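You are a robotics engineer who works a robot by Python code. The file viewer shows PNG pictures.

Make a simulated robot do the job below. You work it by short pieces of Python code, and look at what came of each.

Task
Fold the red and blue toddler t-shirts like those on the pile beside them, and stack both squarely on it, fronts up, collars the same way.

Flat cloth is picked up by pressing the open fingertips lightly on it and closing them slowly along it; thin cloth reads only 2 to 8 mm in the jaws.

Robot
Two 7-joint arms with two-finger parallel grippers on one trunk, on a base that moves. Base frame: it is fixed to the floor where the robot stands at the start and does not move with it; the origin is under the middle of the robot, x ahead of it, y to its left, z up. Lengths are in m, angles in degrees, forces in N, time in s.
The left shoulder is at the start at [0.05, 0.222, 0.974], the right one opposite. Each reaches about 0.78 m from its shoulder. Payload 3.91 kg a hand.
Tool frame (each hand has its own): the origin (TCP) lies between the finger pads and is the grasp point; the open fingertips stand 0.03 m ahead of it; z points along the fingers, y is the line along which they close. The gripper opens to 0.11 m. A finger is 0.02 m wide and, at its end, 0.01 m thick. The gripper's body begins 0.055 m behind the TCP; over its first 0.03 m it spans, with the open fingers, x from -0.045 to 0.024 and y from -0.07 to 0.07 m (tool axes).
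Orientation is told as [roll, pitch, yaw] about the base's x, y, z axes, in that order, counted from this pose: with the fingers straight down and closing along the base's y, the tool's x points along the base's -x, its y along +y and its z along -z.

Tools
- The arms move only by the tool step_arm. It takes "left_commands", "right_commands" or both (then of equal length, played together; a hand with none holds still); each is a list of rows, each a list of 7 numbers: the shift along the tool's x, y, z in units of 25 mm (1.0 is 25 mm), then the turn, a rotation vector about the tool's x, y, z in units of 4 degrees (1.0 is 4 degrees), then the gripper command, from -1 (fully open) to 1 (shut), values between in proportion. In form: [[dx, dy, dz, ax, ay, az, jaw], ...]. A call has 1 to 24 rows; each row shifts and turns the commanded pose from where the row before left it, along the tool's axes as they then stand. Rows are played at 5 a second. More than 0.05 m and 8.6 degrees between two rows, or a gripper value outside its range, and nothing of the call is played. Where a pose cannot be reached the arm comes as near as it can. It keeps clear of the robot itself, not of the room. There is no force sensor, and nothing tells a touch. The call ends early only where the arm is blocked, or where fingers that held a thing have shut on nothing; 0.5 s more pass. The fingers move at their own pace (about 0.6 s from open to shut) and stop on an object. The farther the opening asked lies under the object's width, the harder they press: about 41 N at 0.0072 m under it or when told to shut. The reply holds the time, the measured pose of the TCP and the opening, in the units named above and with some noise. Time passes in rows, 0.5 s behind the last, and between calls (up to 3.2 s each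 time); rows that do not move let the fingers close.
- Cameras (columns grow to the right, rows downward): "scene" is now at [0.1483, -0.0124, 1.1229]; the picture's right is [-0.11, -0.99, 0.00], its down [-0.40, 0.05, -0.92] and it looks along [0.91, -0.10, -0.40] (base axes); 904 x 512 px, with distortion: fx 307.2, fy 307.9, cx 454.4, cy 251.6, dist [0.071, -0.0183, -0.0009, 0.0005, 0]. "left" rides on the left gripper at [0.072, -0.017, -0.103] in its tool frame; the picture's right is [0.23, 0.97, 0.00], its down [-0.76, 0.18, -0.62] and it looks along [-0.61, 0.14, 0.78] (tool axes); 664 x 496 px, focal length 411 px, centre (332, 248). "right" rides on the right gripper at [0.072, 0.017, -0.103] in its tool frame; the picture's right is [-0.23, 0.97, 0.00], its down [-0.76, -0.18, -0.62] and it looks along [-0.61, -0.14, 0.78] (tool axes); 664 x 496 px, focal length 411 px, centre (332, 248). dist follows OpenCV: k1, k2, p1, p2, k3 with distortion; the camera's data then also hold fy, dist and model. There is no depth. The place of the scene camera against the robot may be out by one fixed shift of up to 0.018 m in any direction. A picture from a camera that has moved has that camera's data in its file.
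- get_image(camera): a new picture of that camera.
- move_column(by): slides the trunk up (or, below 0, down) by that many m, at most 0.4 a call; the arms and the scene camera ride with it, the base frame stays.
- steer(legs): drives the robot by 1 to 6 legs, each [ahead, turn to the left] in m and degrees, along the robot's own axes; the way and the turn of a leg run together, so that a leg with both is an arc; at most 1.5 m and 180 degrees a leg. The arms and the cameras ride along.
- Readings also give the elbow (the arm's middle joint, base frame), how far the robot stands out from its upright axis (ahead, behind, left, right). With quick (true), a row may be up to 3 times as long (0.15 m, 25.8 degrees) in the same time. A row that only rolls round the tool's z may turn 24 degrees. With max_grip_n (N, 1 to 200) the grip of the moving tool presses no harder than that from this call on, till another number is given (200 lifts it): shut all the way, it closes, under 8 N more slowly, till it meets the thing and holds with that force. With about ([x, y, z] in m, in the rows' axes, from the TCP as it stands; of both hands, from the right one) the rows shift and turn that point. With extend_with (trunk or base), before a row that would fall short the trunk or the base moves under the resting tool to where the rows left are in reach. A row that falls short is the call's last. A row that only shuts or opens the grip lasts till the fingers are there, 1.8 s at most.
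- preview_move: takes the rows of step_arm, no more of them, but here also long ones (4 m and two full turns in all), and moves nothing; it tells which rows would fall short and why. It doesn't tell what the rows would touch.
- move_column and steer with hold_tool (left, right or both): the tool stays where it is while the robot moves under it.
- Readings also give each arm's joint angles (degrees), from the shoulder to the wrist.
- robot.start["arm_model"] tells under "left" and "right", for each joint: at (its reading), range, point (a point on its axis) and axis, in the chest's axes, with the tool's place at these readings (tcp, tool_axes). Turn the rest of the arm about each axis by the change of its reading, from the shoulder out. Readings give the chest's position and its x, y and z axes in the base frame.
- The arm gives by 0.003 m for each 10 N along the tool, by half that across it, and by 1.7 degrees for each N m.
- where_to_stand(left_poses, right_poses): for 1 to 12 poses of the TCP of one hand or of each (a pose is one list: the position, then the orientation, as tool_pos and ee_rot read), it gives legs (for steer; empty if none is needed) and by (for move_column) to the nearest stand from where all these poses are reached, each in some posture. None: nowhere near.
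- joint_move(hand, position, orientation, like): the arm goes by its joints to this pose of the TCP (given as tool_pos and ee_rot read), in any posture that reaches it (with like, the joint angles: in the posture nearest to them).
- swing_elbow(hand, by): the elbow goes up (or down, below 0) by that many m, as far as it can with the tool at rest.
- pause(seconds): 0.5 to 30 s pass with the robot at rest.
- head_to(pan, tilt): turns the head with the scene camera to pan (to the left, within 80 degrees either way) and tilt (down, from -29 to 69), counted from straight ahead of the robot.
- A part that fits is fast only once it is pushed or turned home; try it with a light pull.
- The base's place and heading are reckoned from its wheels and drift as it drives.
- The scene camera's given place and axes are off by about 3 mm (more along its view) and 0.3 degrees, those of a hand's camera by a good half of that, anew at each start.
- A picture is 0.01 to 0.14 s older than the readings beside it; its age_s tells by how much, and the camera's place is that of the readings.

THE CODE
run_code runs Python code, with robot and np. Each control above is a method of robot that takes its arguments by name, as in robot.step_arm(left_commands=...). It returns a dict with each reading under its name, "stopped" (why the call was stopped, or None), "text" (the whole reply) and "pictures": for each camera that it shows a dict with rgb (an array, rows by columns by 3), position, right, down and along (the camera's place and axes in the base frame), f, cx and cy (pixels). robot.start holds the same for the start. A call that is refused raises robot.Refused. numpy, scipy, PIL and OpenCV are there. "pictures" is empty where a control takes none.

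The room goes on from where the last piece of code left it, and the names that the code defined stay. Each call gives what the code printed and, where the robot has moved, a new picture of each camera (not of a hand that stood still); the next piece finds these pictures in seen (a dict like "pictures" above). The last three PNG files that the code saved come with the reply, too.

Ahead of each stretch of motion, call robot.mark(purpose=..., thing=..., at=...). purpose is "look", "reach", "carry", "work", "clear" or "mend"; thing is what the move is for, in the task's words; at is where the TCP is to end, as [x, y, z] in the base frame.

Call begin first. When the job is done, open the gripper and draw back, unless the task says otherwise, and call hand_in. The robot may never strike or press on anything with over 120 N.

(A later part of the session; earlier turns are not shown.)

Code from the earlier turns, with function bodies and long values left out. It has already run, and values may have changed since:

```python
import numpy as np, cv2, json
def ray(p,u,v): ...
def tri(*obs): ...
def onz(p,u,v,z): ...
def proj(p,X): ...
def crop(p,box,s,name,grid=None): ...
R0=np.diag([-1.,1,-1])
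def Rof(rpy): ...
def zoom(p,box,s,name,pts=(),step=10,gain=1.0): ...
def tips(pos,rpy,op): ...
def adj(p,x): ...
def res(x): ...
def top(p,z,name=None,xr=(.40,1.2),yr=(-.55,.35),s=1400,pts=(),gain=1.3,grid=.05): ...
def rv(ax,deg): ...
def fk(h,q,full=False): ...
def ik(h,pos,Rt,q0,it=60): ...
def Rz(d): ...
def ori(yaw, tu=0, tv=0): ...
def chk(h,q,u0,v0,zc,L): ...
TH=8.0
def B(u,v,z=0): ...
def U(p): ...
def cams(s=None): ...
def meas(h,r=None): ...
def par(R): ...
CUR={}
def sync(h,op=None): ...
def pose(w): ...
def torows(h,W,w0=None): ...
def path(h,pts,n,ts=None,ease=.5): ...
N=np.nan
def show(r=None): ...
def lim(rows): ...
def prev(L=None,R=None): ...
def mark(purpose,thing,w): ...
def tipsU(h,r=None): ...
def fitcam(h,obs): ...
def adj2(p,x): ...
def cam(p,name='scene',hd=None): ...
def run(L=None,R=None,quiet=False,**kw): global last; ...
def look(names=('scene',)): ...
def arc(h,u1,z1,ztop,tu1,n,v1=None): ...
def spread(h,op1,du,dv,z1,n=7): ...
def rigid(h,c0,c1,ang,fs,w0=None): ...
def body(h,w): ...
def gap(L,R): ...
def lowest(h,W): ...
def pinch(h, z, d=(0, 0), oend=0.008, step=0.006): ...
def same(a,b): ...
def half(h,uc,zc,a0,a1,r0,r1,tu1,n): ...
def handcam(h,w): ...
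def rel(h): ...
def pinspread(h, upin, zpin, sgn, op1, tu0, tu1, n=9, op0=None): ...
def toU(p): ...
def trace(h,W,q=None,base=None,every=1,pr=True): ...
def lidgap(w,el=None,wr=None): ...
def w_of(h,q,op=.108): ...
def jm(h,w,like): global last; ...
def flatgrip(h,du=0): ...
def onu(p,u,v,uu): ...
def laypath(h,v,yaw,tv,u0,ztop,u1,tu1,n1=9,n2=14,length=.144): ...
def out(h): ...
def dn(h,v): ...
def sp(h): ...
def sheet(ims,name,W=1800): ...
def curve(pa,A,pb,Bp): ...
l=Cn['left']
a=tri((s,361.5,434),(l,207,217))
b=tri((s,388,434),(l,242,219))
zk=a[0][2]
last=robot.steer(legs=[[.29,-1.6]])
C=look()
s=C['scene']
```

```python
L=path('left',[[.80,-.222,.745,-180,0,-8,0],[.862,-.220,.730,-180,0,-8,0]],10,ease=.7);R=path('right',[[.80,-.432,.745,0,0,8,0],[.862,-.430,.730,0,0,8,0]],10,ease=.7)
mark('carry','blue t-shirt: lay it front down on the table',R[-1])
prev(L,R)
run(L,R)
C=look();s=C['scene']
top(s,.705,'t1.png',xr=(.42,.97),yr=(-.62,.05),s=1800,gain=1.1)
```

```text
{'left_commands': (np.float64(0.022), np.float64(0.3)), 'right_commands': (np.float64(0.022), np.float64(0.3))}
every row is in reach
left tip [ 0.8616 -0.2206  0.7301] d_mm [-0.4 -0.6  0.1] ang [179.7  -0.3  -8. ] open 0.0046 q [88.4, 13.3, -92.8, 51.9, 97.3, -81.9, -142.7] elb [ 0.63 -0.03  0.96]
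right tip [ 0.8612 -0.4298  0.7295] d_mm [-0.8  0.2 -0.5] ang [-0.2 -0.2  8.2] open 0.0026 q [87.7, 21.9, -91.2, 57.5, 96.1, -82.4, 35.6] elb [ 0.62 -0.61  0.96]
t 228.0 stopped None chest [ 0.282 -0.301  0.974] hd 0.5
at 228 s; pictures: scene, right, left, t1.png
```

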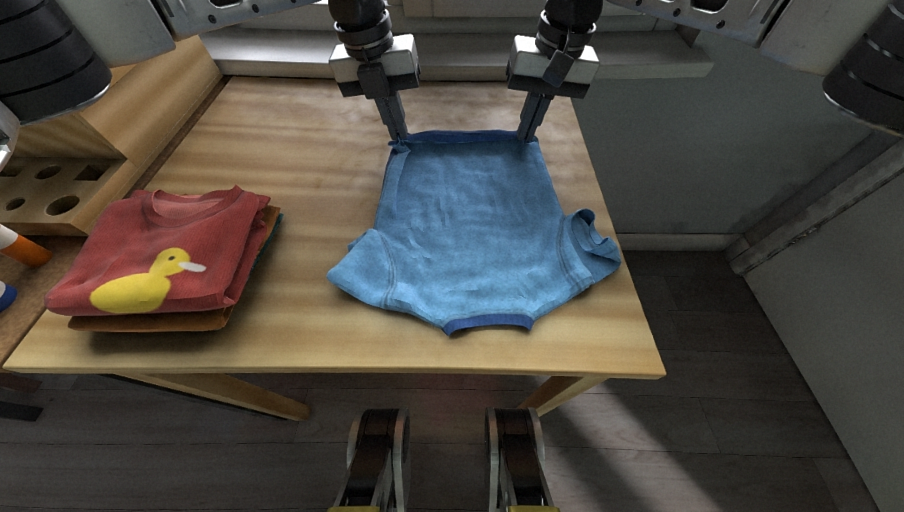

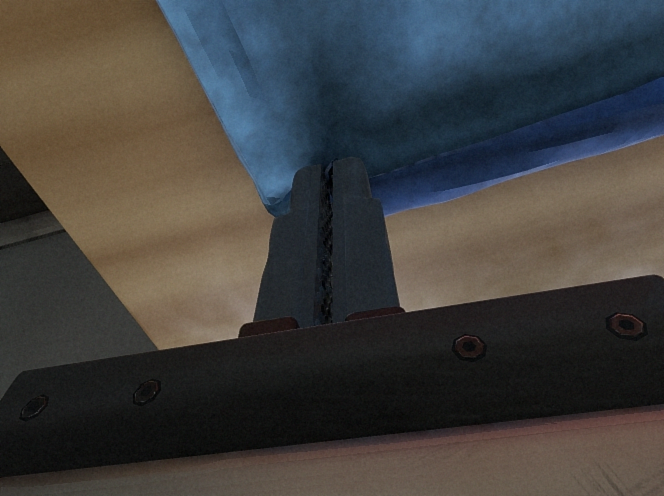

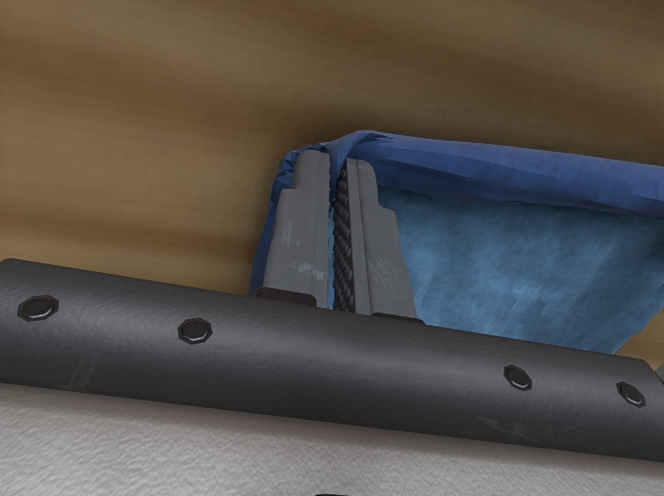

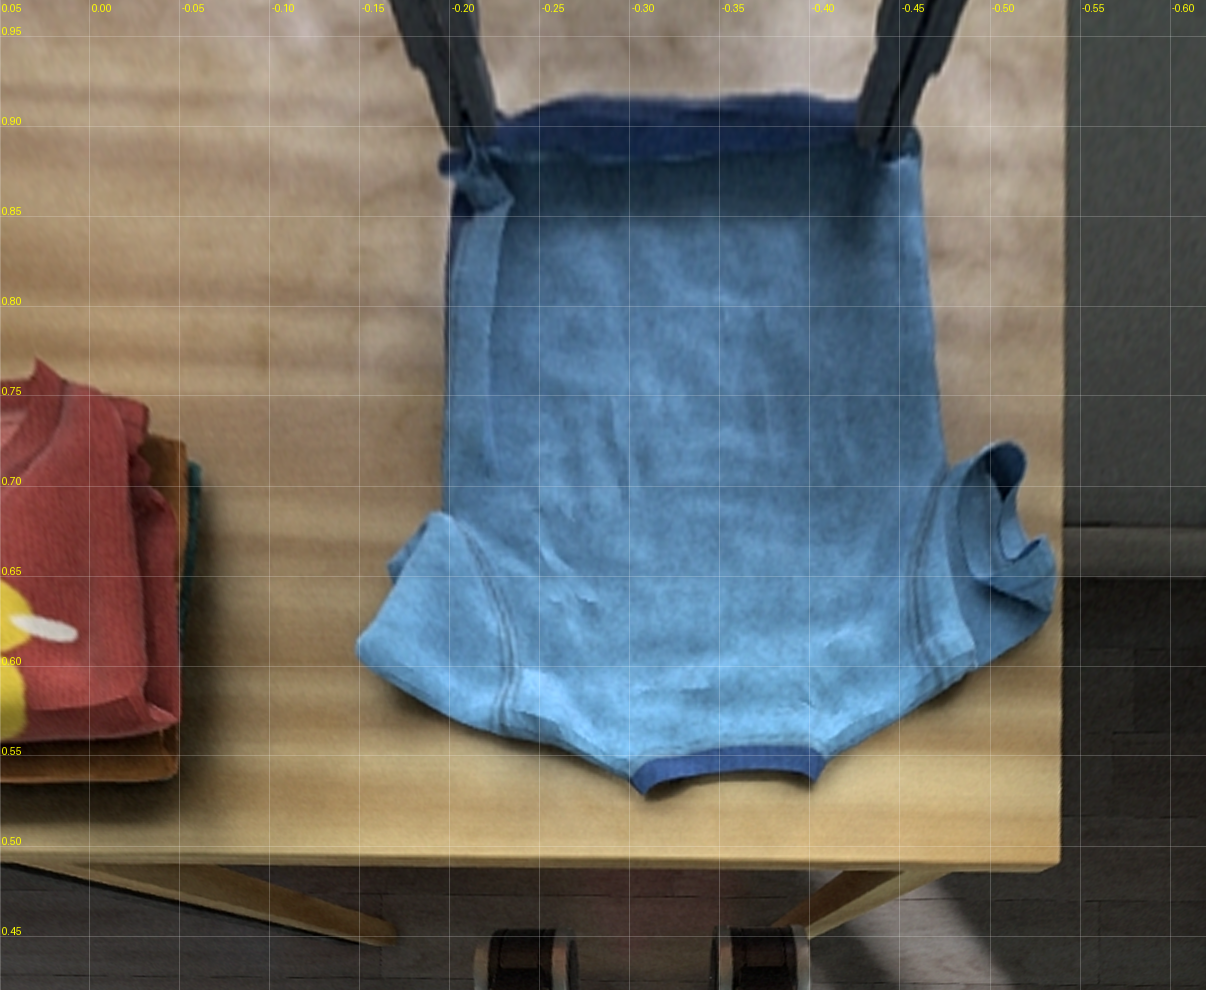

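```python
def rl(h,dv): 
    v=CUR[h][1]
    return path(h,[[.864,v,.727,N,0,N,.016],[.868,v+dv*.6,.724,N,0,N,.030],[.878,v+dv,.728,N,2,N,.036],[.882,v+dv,.755,N,4,N,.036],[.868,v+dv,.785,N,4,N,.036]],11,ts=[.15,.33,.52,.76,1],ease=.2)
L=rl('left',.012);R=rl('right',-.006)
mark('clear','blue t-shirt: let go of the hem',R[-1])
prev(L,R);run(L,R)
C=look(('scene','left','right'));s=C['scene']
top(s,.705,'t1.png',xr=(.47,.97),yr=(-.58,-.08),s=2000,gain=1.15)
```

```text
{'left_commands': (np.float64(0.013), np.float64(1.2)), 'right_commands': (np.float64(0.013), np.float64(1.2))}
every row is in reach
left tip [ 0.8687 -0.2077  0.7852] d_mm [0.7 0.3 0.2] ang [180.    3.9  -8. ] open 0.0352 q [94.2, 17.2, -92.1, 57.4, 97.5, -83.4, -140.6] elb [ 0.62 -0.01  0.99]
right tip [ 0.868  -0.4366  0.7848] d_mm [ 0.  -0.6 -0.2] ang [0.1 4.  8.2] open 0.035 q [93.3, 24.6, -90.3, 61.7, 96.3, -84.2, 36.9] elb [ 0.61 -0.63  0.99]
t 231.3 stopped None chest [ 0.282 -0.301  0.974] hd 0.5
at 231 s; pictures: scene, right, left, t1.png
```

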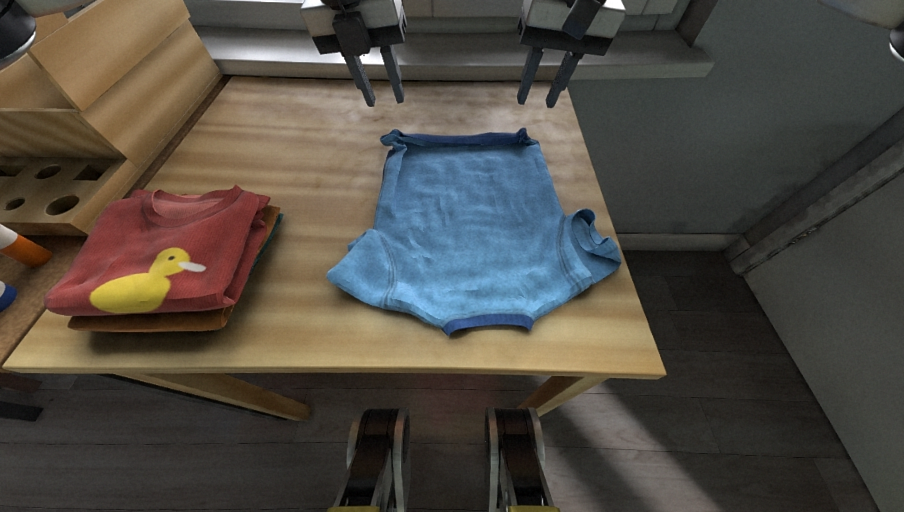

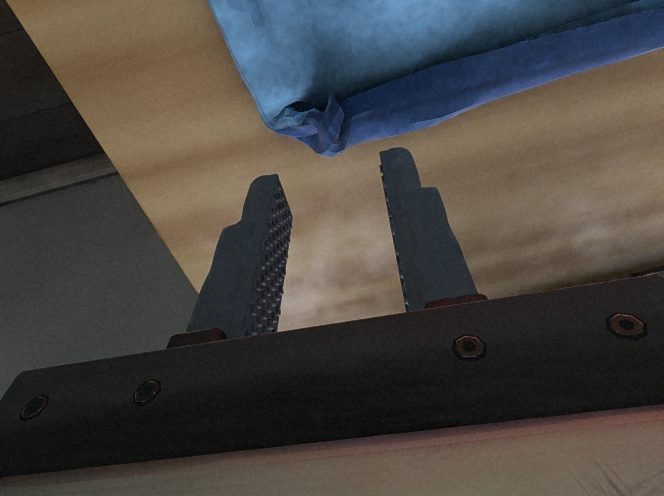

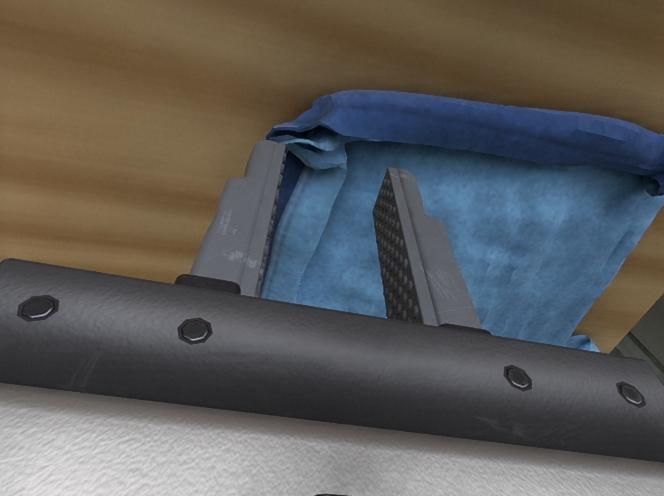

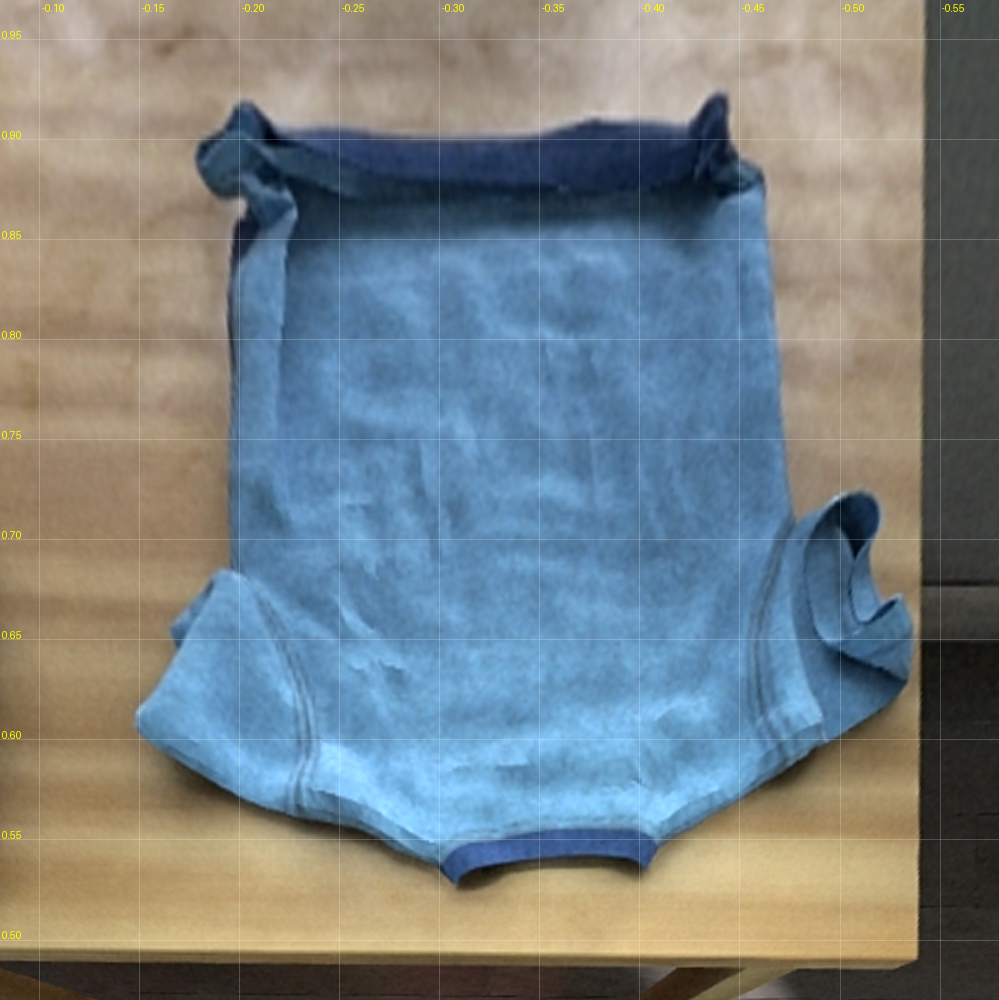

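```python
l=C['left'];r=C['right']
zoom(l,(240,60,664,260),4,'z1.png',step=20,gain=1.4)
zoom(r,(200,0,664,190),3.6,'z2.png',step=20,gain=2.2)
zoom(s,(365,110,565,180),9,'z3.png',step=10,gain=1.6)
```

```text
at 231 s; pictures: z1.png, z2.png, z3.png
```

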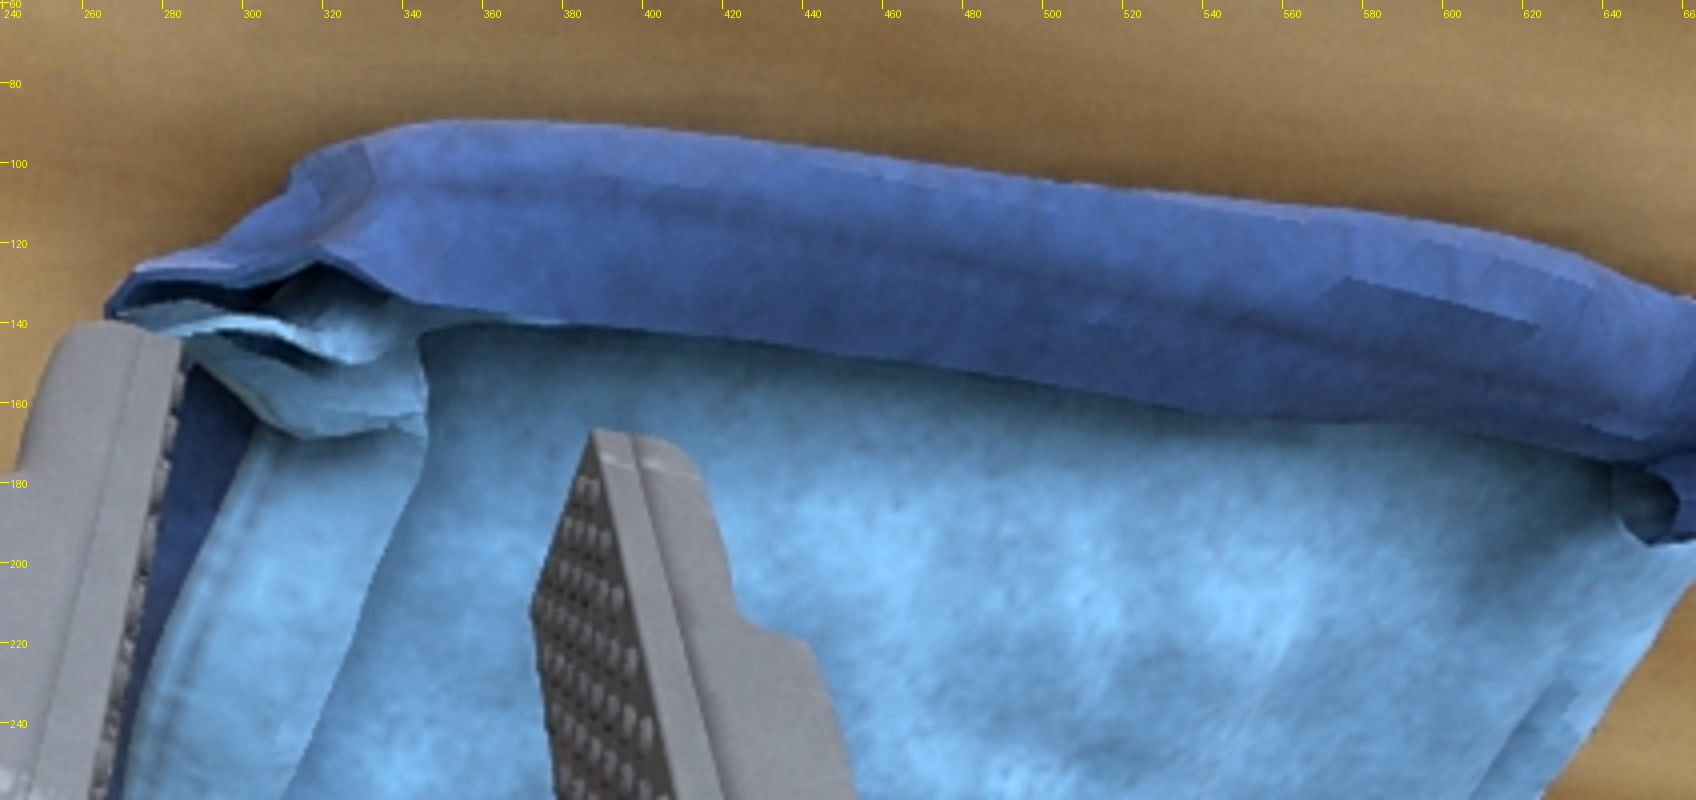

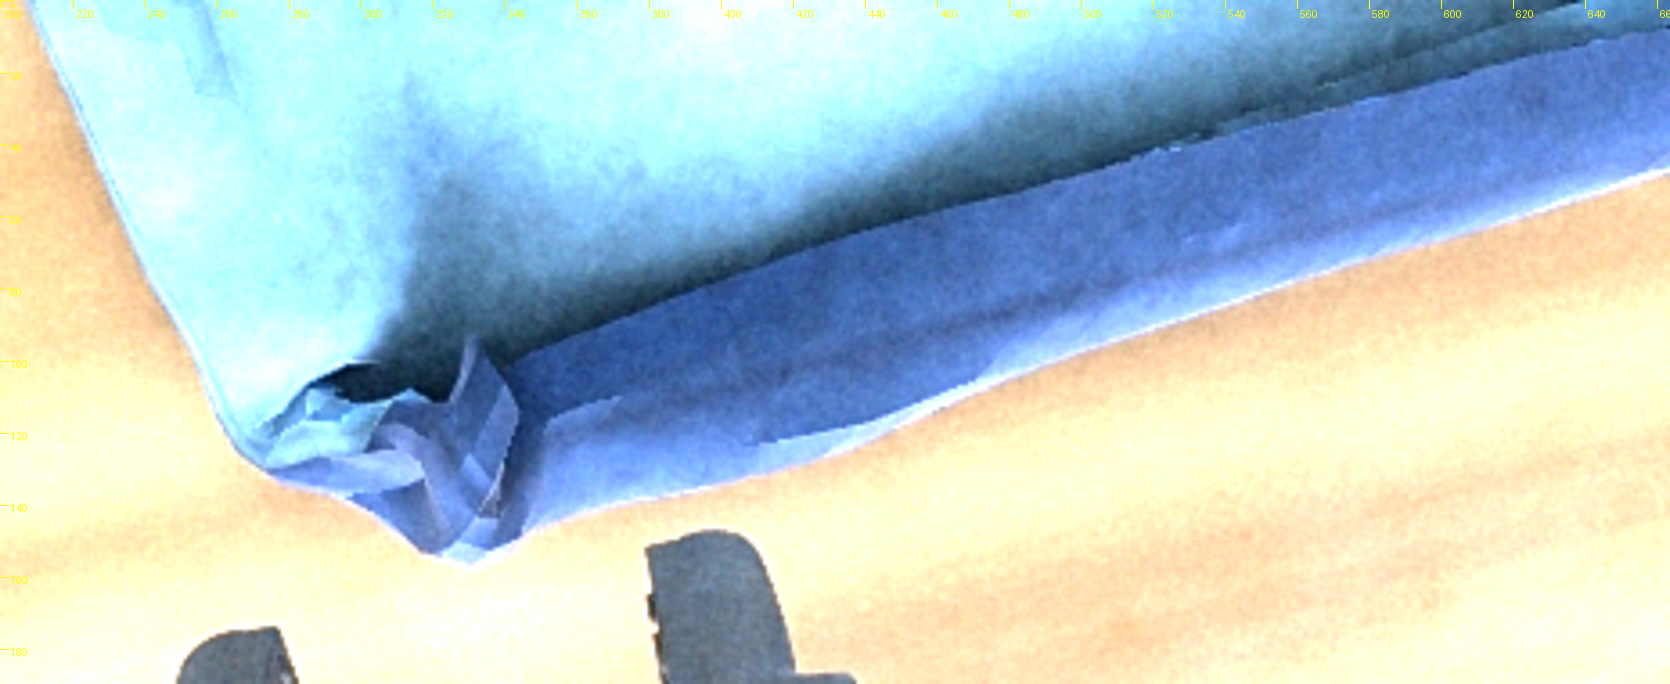

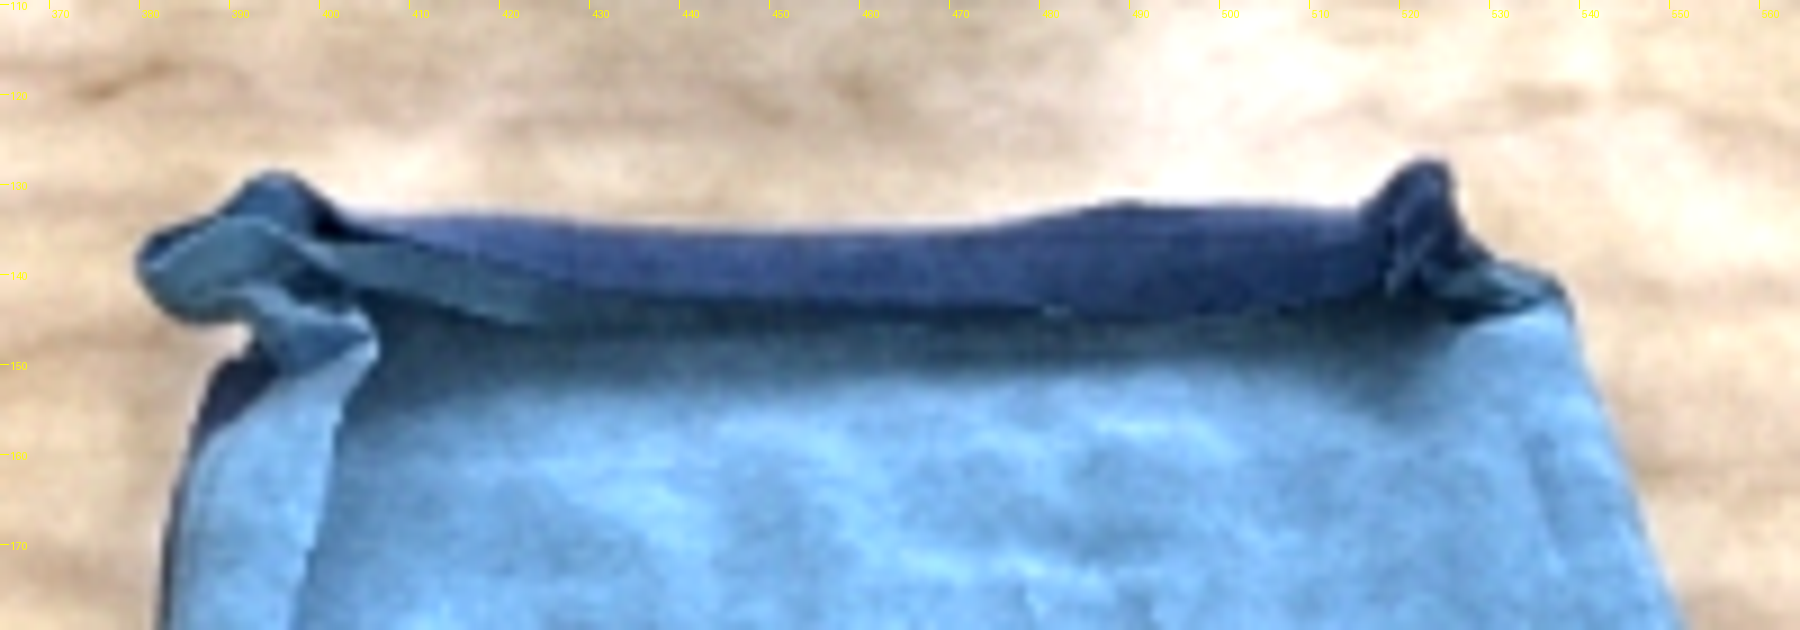

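```python
print('front hem edge (right cam vs left cam)')
curve(r,[(360,96),(420,70),(480,53),(540,37),(600,22),(660,8)],l,[(340,134),(400,142),(460,149),(520,161),(580,165),(640,174)])
print('scene vs left')
curve(s,[(395,133),(402,135),(410,137),(430,141),(460,143),(490,144)],l,[(268,135),(290,127),(320,123),(340,134),(400,142),(460,149),(520,161),(580,165),(640,174)])
print('left corner',tri((s,380,139),(l,267,137)),'peak',tri((s,395,129),(l,320,121)),'pleat',tri((s,406,148),(l,346,166)))
print('right peak',tri((s,523,128),(r,328,150)),tri((s,519,142),(r,330,94)),'corner',tri((s,537,141),(r,270,126)))
print('curl far side',[onz(l,*p,.711) for p in[(350,89),(450,97),(550,108),(620,118)]])
```

```text
front hem edge (right cam vs left cam)
(360, 96) [631. 173.] (array([ 0.8672, -0.4114,  0.7146]), [0.0001, 0.0001])
(420, 70) [581. 165.] (array([ 0.865 , -0.3795,  0.7093]), [0.0, 0.0])
(480, 53) [544. 163.] (array([ 0.8637, -0.3508,  0.7122]), [0.0001, 0.0001])
(540, 37) [504. 158.] (array([ 0.8634, -0.3228,  0.7145]), [0.0, 0.0])
(600, 22) [459. 149.] (array([ 0.8643, -0.2936,  0.7144]), [0.0001, 0.0001])
(660, 8) [418. 144.] (array([ 0.8643, -0.2677,  0.718 ]), [0.0, 0.0])
scene vs left
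(395, 133) [321. 124.] (array([ 0.8705, -0.2119,  0.7302]), [0.0, 0.0])
(402, 135) [343. 134.] (array([ 0.8668, -0.2239,  0.7291]), [0.0001, 0.0001])
(410, 137) [367. 138.] (array([ 0.866 , -0.237 ,  0.7259]), [0.0002, 0.0002])
(430, 141) [425. 145.] (array([ 0.8649, -0.2709,  0.7193]), [0.0001, 0.0001])
(460, 143) [505. 158.] (array([ 0.8639, -0.3224,  0.7159]), [0.0002, 0.0002])
(490, 144) [580. 165.] (array([ 0.8659, -0.375 ,  0.7126]), [0.0001, 0.0001])
left corner (array([ 0.8587, -0.188 ,  0.7269]), [0.0006, 0.0006]) peak (array([ 0.8735, -0.2113,  0.7353]), [0.0012, 0.0012]) pleat (array([ 0.8466, -0.2315,  0.7189]), [0.0004, 0.0004])
right peak (array([ 0.8824, -0.4318,  0.7306]), [0.0015, 0.0015]) (array([ 0.8609, -0.4244,  0.7193]), [0.0012, 0.0012]) corner (array([ 0.8694, -0.4566,  0.715 ]), [0.0007, 0.0007])
curl far side [array([ 0.8835, -0.2264,  0.711 ]), array([ 0.889, -0.279,  0.711]), array([ 0.8935, -0.338 ,  0.711 ]), array([ 0.8958, -0.3843,  0.711 ])]
at 231 s; pictures: none, as the robot has not moved
```

```python
def pinstroke(h,pin,ang,yawref,zpin,d0,d1,op0=.012,op1=.108,roll=0,n=9,extra=0):
    # ang: stroke direction (deg from +u toward +v); d0,d1: height of the free finger over the pinning one
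    d=np.array([np.cos(np.radians(ang)),np.sin(np.radians(ang)),0]);perp=np.cross(d,[0,0,1])
    y=ang-90;y+=180*round((yawref-y)/180)
    def at(f):
        op=op0+(op1-op0)*f;dz=d0+(d1-d0)*f**2;ph=np.degrees(np.arcsin(dz/(op+.01)))
        Rp=rv(perp,ph);R=Rp@rv(d,roll)@Rz(y)@R0;yy,tu,tv=par(R);yy+=360*round((y-yy)/360)
        p=np.r_[pin,zpin+.008*abs(np.sin(np.radians(roll)))]+(Rp@d)*(op/2+.005)
        return np.r_[p,yy,tu,tv,op]
    W=[]
    for k in range(1,n+3):
        x=at(min(1,k/n));x[6]=at(np.clip((k-1.5)/n,0,1))[6];W.append(x)
    return at(0),np.array(W)
for rollL,rollR,aL,aR in[(0,0,42,-32),(-10,10,42,-32),(10,-10,42,-32)]:
    l0,LW=pinstroke('left',(.820,-.260),aL,-45,.7024,.003,.0012,roll=rollL)
    r0,RW=pinstroke('right',(.829,-.397),aR,45,.7024,.003,.0012,roll=rollR)
    print(rollL,rollR,l0.round(3),r0.round(3),gap([l0,*LW],[r0,*RW]))
```

```text
0 0 [ 8.2800e-01 -2.5300e-01  7.0400e-01 -4.8267e+01  5.8410e+00  5.2350e+00
  1.2000e-02] [ 8.3800e-01 -4.0300e-01  7.0400e-01  5.8241e+01  6.6580e+00 -4.1440e+00
  1.2000e-02] [-0.02  -0.007  0.003  0.011  0.019  0.027  0.035  0.042  0.049  0.056
  0.056  0.056]
-10 10 [ 8.2800e-01 -2.5300e-01  7.0500e-01 -4.8441e+01  1.2483e+01 -2.2460e+00
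  1.2000e-02] [ 8.3800e-01 -4.0300e-01  7.0500e-01  5.8231e+01  1.1918e+01  4.3640e+00
  1.2000e-02] [0.012 0.023 0.033 0.041 0.048 0.056 0.063 0.07  0.077 0.084 0.084 0.084]
10 -10 [ 8.2800e-01 -2.5300e-01  7.0500e-01 -4.7207e+01 -9.6300e-01  1.2645e+01
  1.2000e-02] [ 8.3800e-01 -4.0300e-01  7.0500e-01  5.7455e+01  1.2840e+00 -1.2617e+01
  1.2000e-02] [-0.056 -0.038 -0.025 -0.023 -0.015 -0.008 -0.     0.007  0.014  0.021
  0.021  0.021]
at 231 s; pictures: none, as the robot has not moved
```

```python
l0,LW=pinstroke('left',(.820,-.260),42,-45,.7024,.003,.0012,roll=-12)
r0,RW=pinstroke('right',(.829,-.397),-32,45,.7024,.003,.0012,roll=12)
def app(h,w,n,zv=.035,ts=(.72,1),ease=.25):
    a=w.copy();a[2]+=zv;a[3]=w[3]+(CUR[h][3]-w[3])*.14
    return path(h,[a,w],n,ts=list(ts),ease=ease)
LA=app('left',l0,21,ts=(.78,1),ease=.15);RA=app('right',r0,21,ts=(.78,1),ease=.15)
print(gap(LA,RA),lim(torows('left',LA)),lim(torows('right',RA)))
trace('left',np.vstack([LA,LW]),every=8);trace('right',np.vstack([RA,RW]),every=8)
print([lidgap(w) for w in LA[::4]])
prev(LA,RA)
```

```text
[0.101 0.09  0.078 0.066 0.057 0.05  0.048 0.048 0.051 0.052 0.05  0.048
 0.044 0.04  0.035 0.031 0.026 0.022 0.02  0.018 0.017] (np.float64(0.008), np.float64(8.0)) (np.float64(0.008), np.float64(3.8))
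l [   0.864   -0.212    0.785 -172.111    4.913   -7.604] [  94.   18.  -91.   60.   96.  -83. -130.] e 0.000 0.0 elb [ 0.62 -0.    0.99]
l [   0.837   -0.242    0.77  -109.707   11.516   -4.738] [ 93.  19. -92.  76.  86. -79. -53.] e 0.000 0.0 elb [0.62 0.   0.99]
l [  0.828  -0.253   0.736 -62.544  13.813  -3.742] [ 88.  19. -92.  80.  78. -77.  -1.] e 0.000 0.0 elb [0.62 0.   0.96]
l [  0.844  -0.238   0.705 -47.616   9.802  -7.339] [ 82.  19. -88.  72.  80. -76.   4.] e 0.000 0.0 elb [0.61 0.   0.94]
l [  0.864  -0.221   0.705 -47.427   8.519  -8.502] [ 82.  19. -86.  65.  82. -76.  -3.] e 0.000 0.0 elb [0.61 0.   0.93]
r [ 0.865 -0.433  0.785  3.484  4.835  7.82 ] [ 93.  25. -91.  64.  95. -83.  36.] e 0.000 0.0 elb [ 0.61 -0.63  0.99]
r [ 0.845 -0.411  0.77  31.045 10.875  6.517] [ 92.  29. -91.  79.  87. -78.  19.] e 0.000 0.0 elb [ 0.61 -0.65  0.98]
r [ 0.838 -0.403  0.736 51.875 12.976  6.064] [ 87.  29. -90.  83.  80. -76.   3.] e 0.000 0.0 elb [ 0.6  -0.65  0.96]
r [ 0.856 -0.414  0.705 57.591  8.387  8.924] [ 81.  27. -86.  71.  83. -76. -13.] e 0.000 0.0 elb [ 0.61 -0.64  0.93]
r [ 0.879 -0.428  0.705 57.465  6.914  9.849] [ 81.  24. -84.  61.  86. -77. -21.] e 0.000 0.0 elb [ 0.61 -0.62  0.93]
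[0.266, 0.256, 0.26, 0.28, 0.306, 0.328]
{'left_commands': (np.float64(0.008), np.float64(8.0)), 'right_commands': (np.float64(0.008), np.float64(3.8))}
every row is in reach
at 231 s; pictures: scene
```

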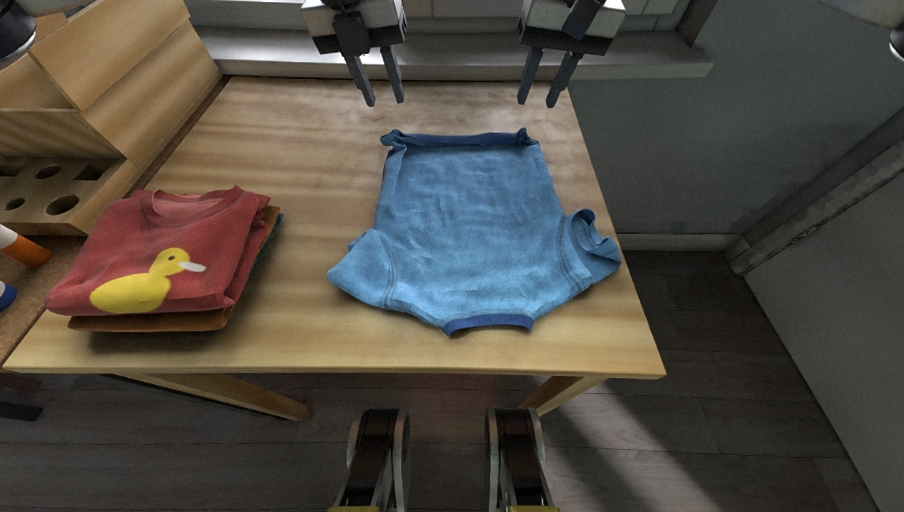

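```python
mark('reach','blue t-shirt: hem corners, to smooth them',r0)
run(LA,RA)
mark('work','blue t-shirt: smooth out the curled hem',RW[-1])
run(LW,RW)
C=look();s=C['scene']
top(s,.705,'t1.png',xr=(.47,.97),yr=(-.58,-.08),s=2000,gain=1.15)
```

```text
left tip [ 0.8284 -0.253   0.7073] d_mm [ 0.3 -0.3  1.7] ang [-48.1  14.   -3.8] open 0.01 q [89.4, 18.6, -99.5, 79.6, 80.3, -70.4, 14.8] elb [ 0.62 -0.    0.97]
right tip [ 0.8381 -0.4028  0.7082] d_mm [-0.1  0.   2.7] ang [58.1 13.   5.9] open 0.012 q [87.1, 28.2, -95.7, 81.7, 81.1, -70.3, -2.9] elb [ 0.61 -0.64  0.96]
t 236.1 stopped None chest [ 0.282 -0.301  0.974] hd 0.5
left tip [ 0.8641 -0.2207  0.7058] d_mm [ 0.3 -0.2  1.1] ang [-47.4   8.2  -8.8] open 0.1084 q [86.6, 19.1, -95.2, 64.4, 90.3, -70.9, -2.9] elb [0.62 0.   0.96]
right tip [ 0.8781 -0.4288  0.7068] d_mm [-0.9 -0.6  2.1] ang [57.8  6.7 10.2] open 0.1078 q [85.8, 24.1, -93.4, 60.8, 93.4, -72.2, -22.0] elb [ 0.61 -0.63  0.95]
t 238.4 stopped None chest [ 0.282 -0.301  0.976] hd 0.5
at 239 s; pictures: scene, right, left, t1.png
```

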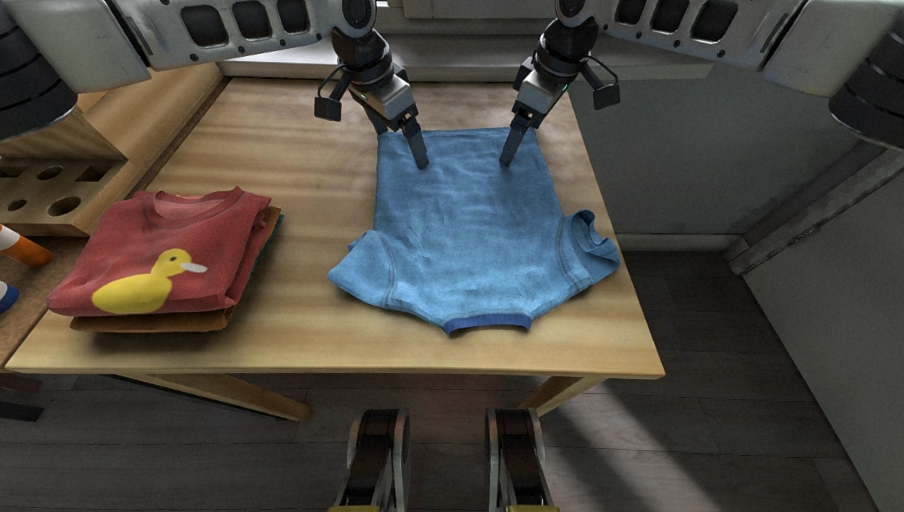

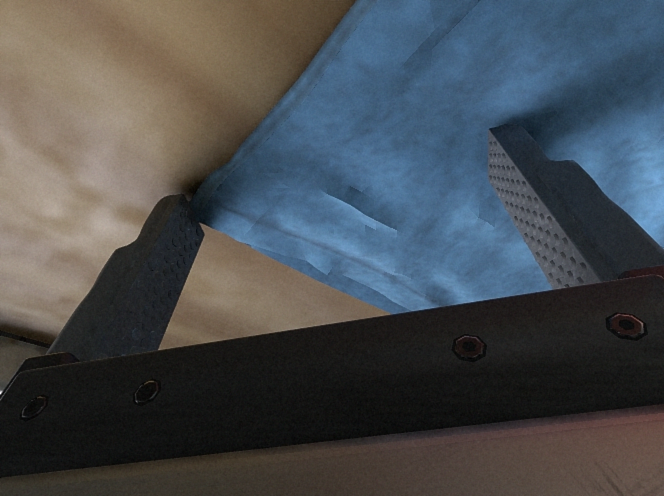

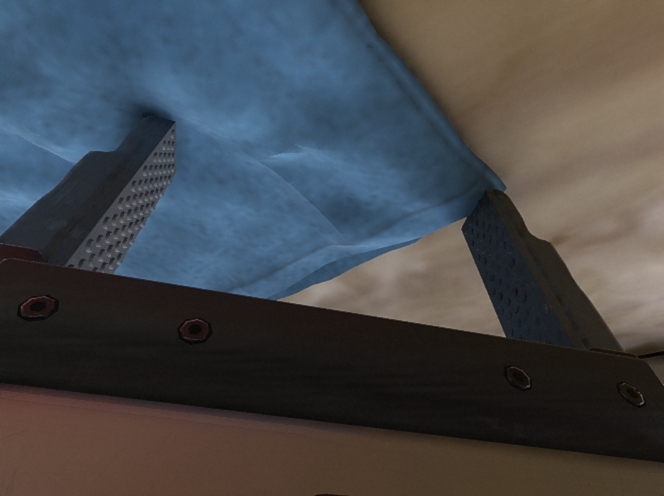

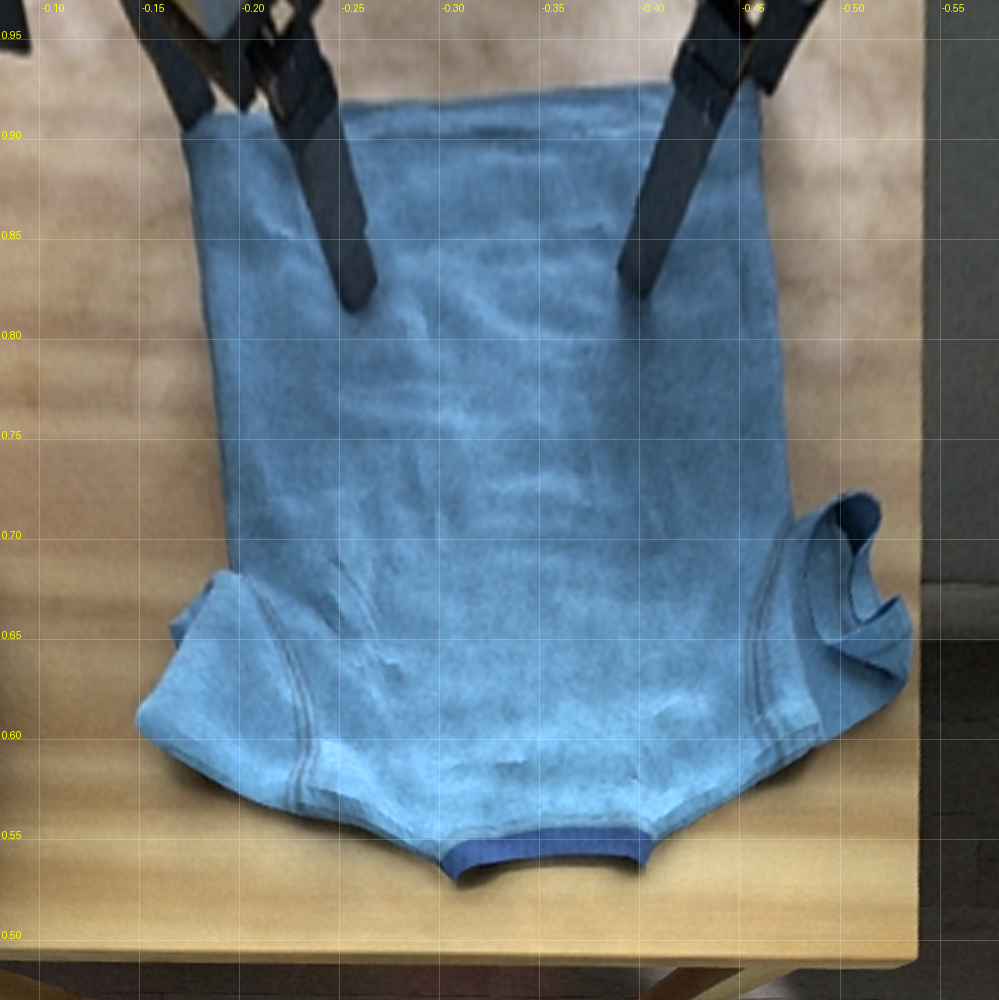

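```python
zoom(s,(315,205,455,345),7,'z1.png',step=10,gain=1.1)
zoom(s,(515,190,655,330),7,'z2.png',step=10,gain=1.25)
l=cams()['left'];r=cams()['right']
print('hem L',onz(l,507,188,.704),'hem R',onz(r,195,205,.704),onz(r,390,313,.704),onz(l,280,298,.704))
```

```text
hem L [ 0.9028 -0.1705  0.704 ] hem R [ 0.9203 -0.4584  0.704 ] [ 0.9208 -0.3396  0.704 ] [ 0.9154 -0.2893  0.704 ]
at 239 s; pictures: z1.png, z2.png
```

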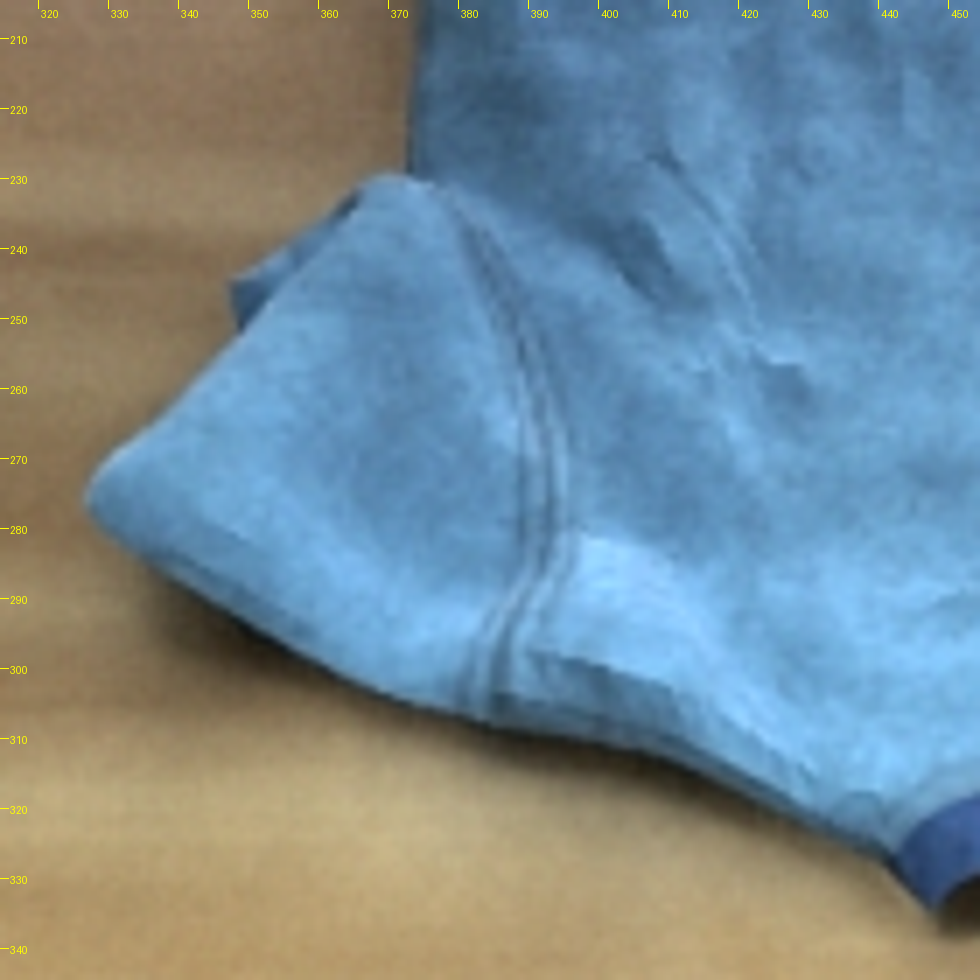

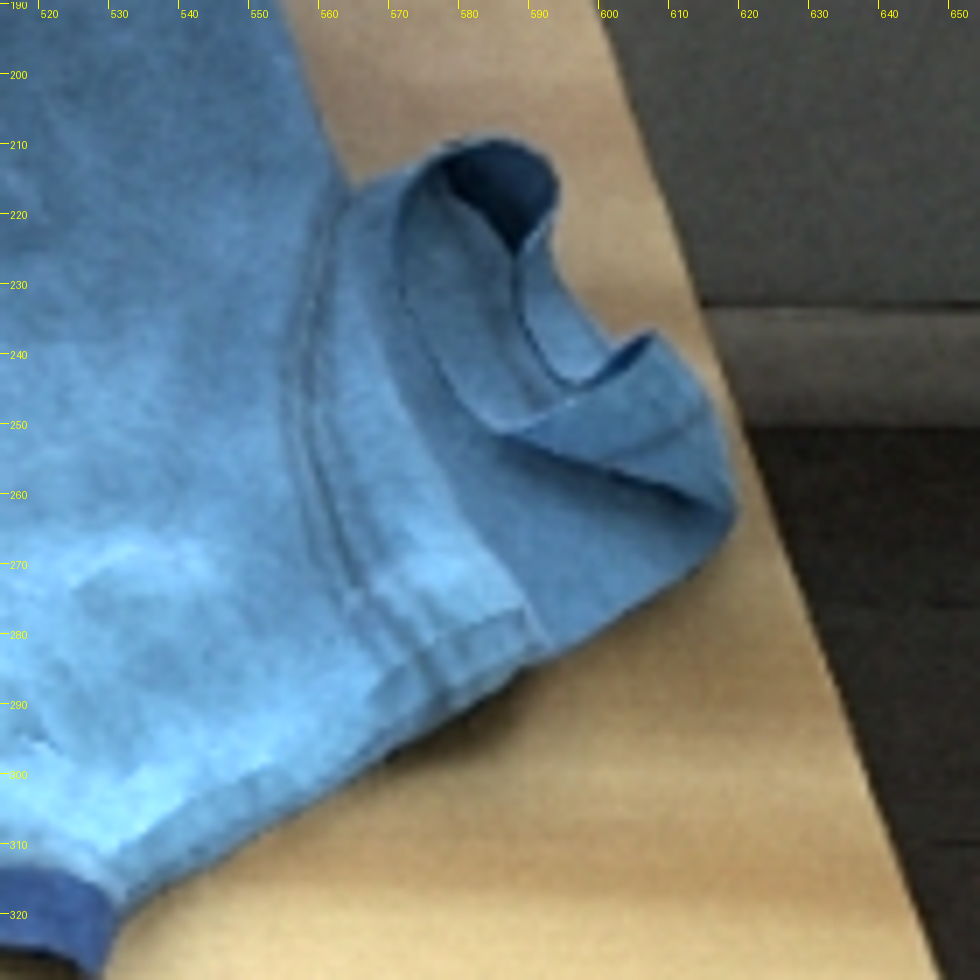

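```python
def segd(a0,a1,b0,b1):
    A=a0+(a1-a0)*np.linspace(0,1,12)[:,None];Bq=b0+(b1-b0)*np.linspace(0,1,12)[:,None]
    return np.linalg.norm(A[:,None]-Bq[None],axis=2).min()
def armgap(L,R,base=None,qL=None,qR=None,pr=False):
    a=trace('left',L,q=qL,base=base,pr=False);b=trace('right',R,q=qR,base=base,pr=False)
    if base is None: ch=U(last['chest position']);hd=last['robot x, y, heading'][2]-TH
    else: ch=np.array(base[:3]);hd=base[3]
    o=[]
    for x,y,wl,wr in zip(a,b,L,R):
        S=[]
        for h,z,w,sg in(('left',x,wl,1),('right',y,wr,-1)):
            A,r=body(h,w);sh=ch+Rz(hd)@[.05,sg*.222,0];f=np.linspace(0,1,9)[:,None]
            S.append((np.vstack([A,z[3]+(z[4]-z[3])*f,sh+(z[3]-sh)*f]),np.r_[r,[.05]*9,[.06]*9]))
        o.append((np.linalg.norm(S[0][0][:,None]-S[1][0][None],axis=2)-S[0][1][:,None]-S[1][1][None]).min())
    print('armgap',np.round(o,3));print('ik err',round(max(x[1] for x in a),4),round(max(x[1] for x in b),4),'min elbow',round(min(x[0][3] for x in a)),round(min(x[0][3] for x in b)))
    return a,b
r0,_=pinstroke('right',(.635,-.437),-60,45,.7024,.003,.0012,roll=6)
l0=np.array([.612,-.258,.7024,-47,0,0,.035])
def hop(h,w,n,zt=.765,up=.014,dn_=.03,ts=(.12,.5,.8,1),ease=.3):
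    c=CUR[h];a=c.copy();a[2]+=up;a[:2]+=(w[:2]-c[:2])*.02
    m=(c+w)/2;m[2]=zt;m[6]=w[6]+(c[6]-w[6])*.35
    b=w.copy();b[2]+=dn_;b[:2]+=(c[:2]-w[:2])*.05
    return path(h,[a,m,b,w],n,ts=list(ts),ease=ease)
LA=hop('left',l0,15);RA=hop('right',r0,15)
c0=np.array([.917,-.315]);c1=c0+[-.050,.007];fs=(lambda t:.4*t+.6*(3*t*t-2*t**3))(np.arange(1,9)/8)
LS=rigid('left',c0,c1,-5.6,fs,w0=l0);RS=rigid('right',c0,c1,-5.6,fs,w0=r0)
armgap(np.vstack([LA,LS]),np.vstack([RA,RS]));print(LS[-1].round(3),RS[-1].round(3),lim(torows('left',LA)),lim(torows('right',RA)))
print(LA[:,:3].round(3))
```

```text
armgap [0.09  0.09  0.088 0.084 0.077 0.068 0.06  0.053 0.045 0.036 0.03  0.029
 0.029 0.029 0.029 0.029 0.029 0.029 0.029 0.03  0.03  0.03  0.03 ]
ik err 0.0 0.0 min elbow 65 62
[ 5.69e-01 -2.22e-01  7.02e-01 -5.26e+01  0.00e+00  0.00e+00  3.50e-02] [ 5.790e-01 -4.120e-01  7.050e-01  2.511e+01  9.130e+00 -3.737e+00
  1.200e-02] (np.float64(0.035), np.float64(2.0)) (np.float64(0.033), np.float64(4.9))
[[ 0.863 -0.221  0.711]
 [ 0.86  -0.221  0.717]
 [ 0.852 -0.222  0.726]
 [ 0.836 -0.225  0.736]
 [ 0.811 -0.228  0.748]
 [ 0.782 -0.233  0.758]
 [ 0.752 -0.237  0.764]
 [ 0.723 -0.241  0.764]
 [ 0.689 -0.247  0.758]
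 [ 0.655 -0.252  0.748]
 [ 0.631 -0.255  0.738]
 [ 0.622 -0.257  0.729]
 [ 0.616 -0.257  0.72 ]
 [ 0.613 -0.258  0.711]
 [ 0.612 -0.258  0.702]]
at 239 s; pictures: none, as the robot has not moved
```

```python
mark('reach','blue t-shirt: shoulders, to square it',r0)
run(LA,RA)
mark('work','blue t-shirt: draw it square and smooth the right sleeve',RS[-1])
pin=c1+(Rz(-5.6)@np.r_[np.array([.635,-.437])-c0,0])[:2]
_,RW=pinstroke('right',pin,-65.6,25,.7024,.003,.0012,roll=6)
L,R=same(LS,np.vstack([RS,RW]))
run(L,R)
C=look();s=C['scene']
top(s,.705,'t1.png',xr=(.44,.94),yr=(-.58,-.04),s=2000,gain=1.15)
```

```text
left tip [ 0.6123 -0.2575  0.7041] d_mm [0.3 0.5 1.7] ang [-47.    0.1  -0.1] open 0.034 q [91.7, 24.2, -101.7, 117.9, 86.1, -79.3, 46.6] elb [0.61 0.03 0.98]
right tip [ 0.6402 -0.4462  0.7071] d_mm [-0.3  0.3  2.3] ang [30.9  9.4 -3.7] open 0.0102 q [91.4, 43.7, -102.6, 128.6, 73.8, -83.4, 56.5] elb [ 0.56 -0.71  0.97]
t 242.2 stopped None chest [ 0.282 -0.301  0.973] hd 0.5
left tip [ 0.5698 -0.2222  0.7041] d_mm [ 0.8 -0.7  1.7] ang [-52.6   0.2  -0.2] open 0.034 q [93.5, 31.3, -103.8, 130.5, 84.3, -78.7, 46.5] elb [0.59 0.06 0.98]
right tip [ 0.5984 -0.4552  0.7054] d_mm [-0.4  0.5  1.5] ang [24.6  5.4  2.2] open 0.1076 q [90.3, 52.3, -101.5, 136.2, 76.7, -79.4, 60.9] elb [ 0.53 -0.75  0.97]
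t 246.1 stopped None chest [ 0.282 -0.301  0.97 ] hd 0.5
at 246 s; pictures: scene, right, left, t1.png
```

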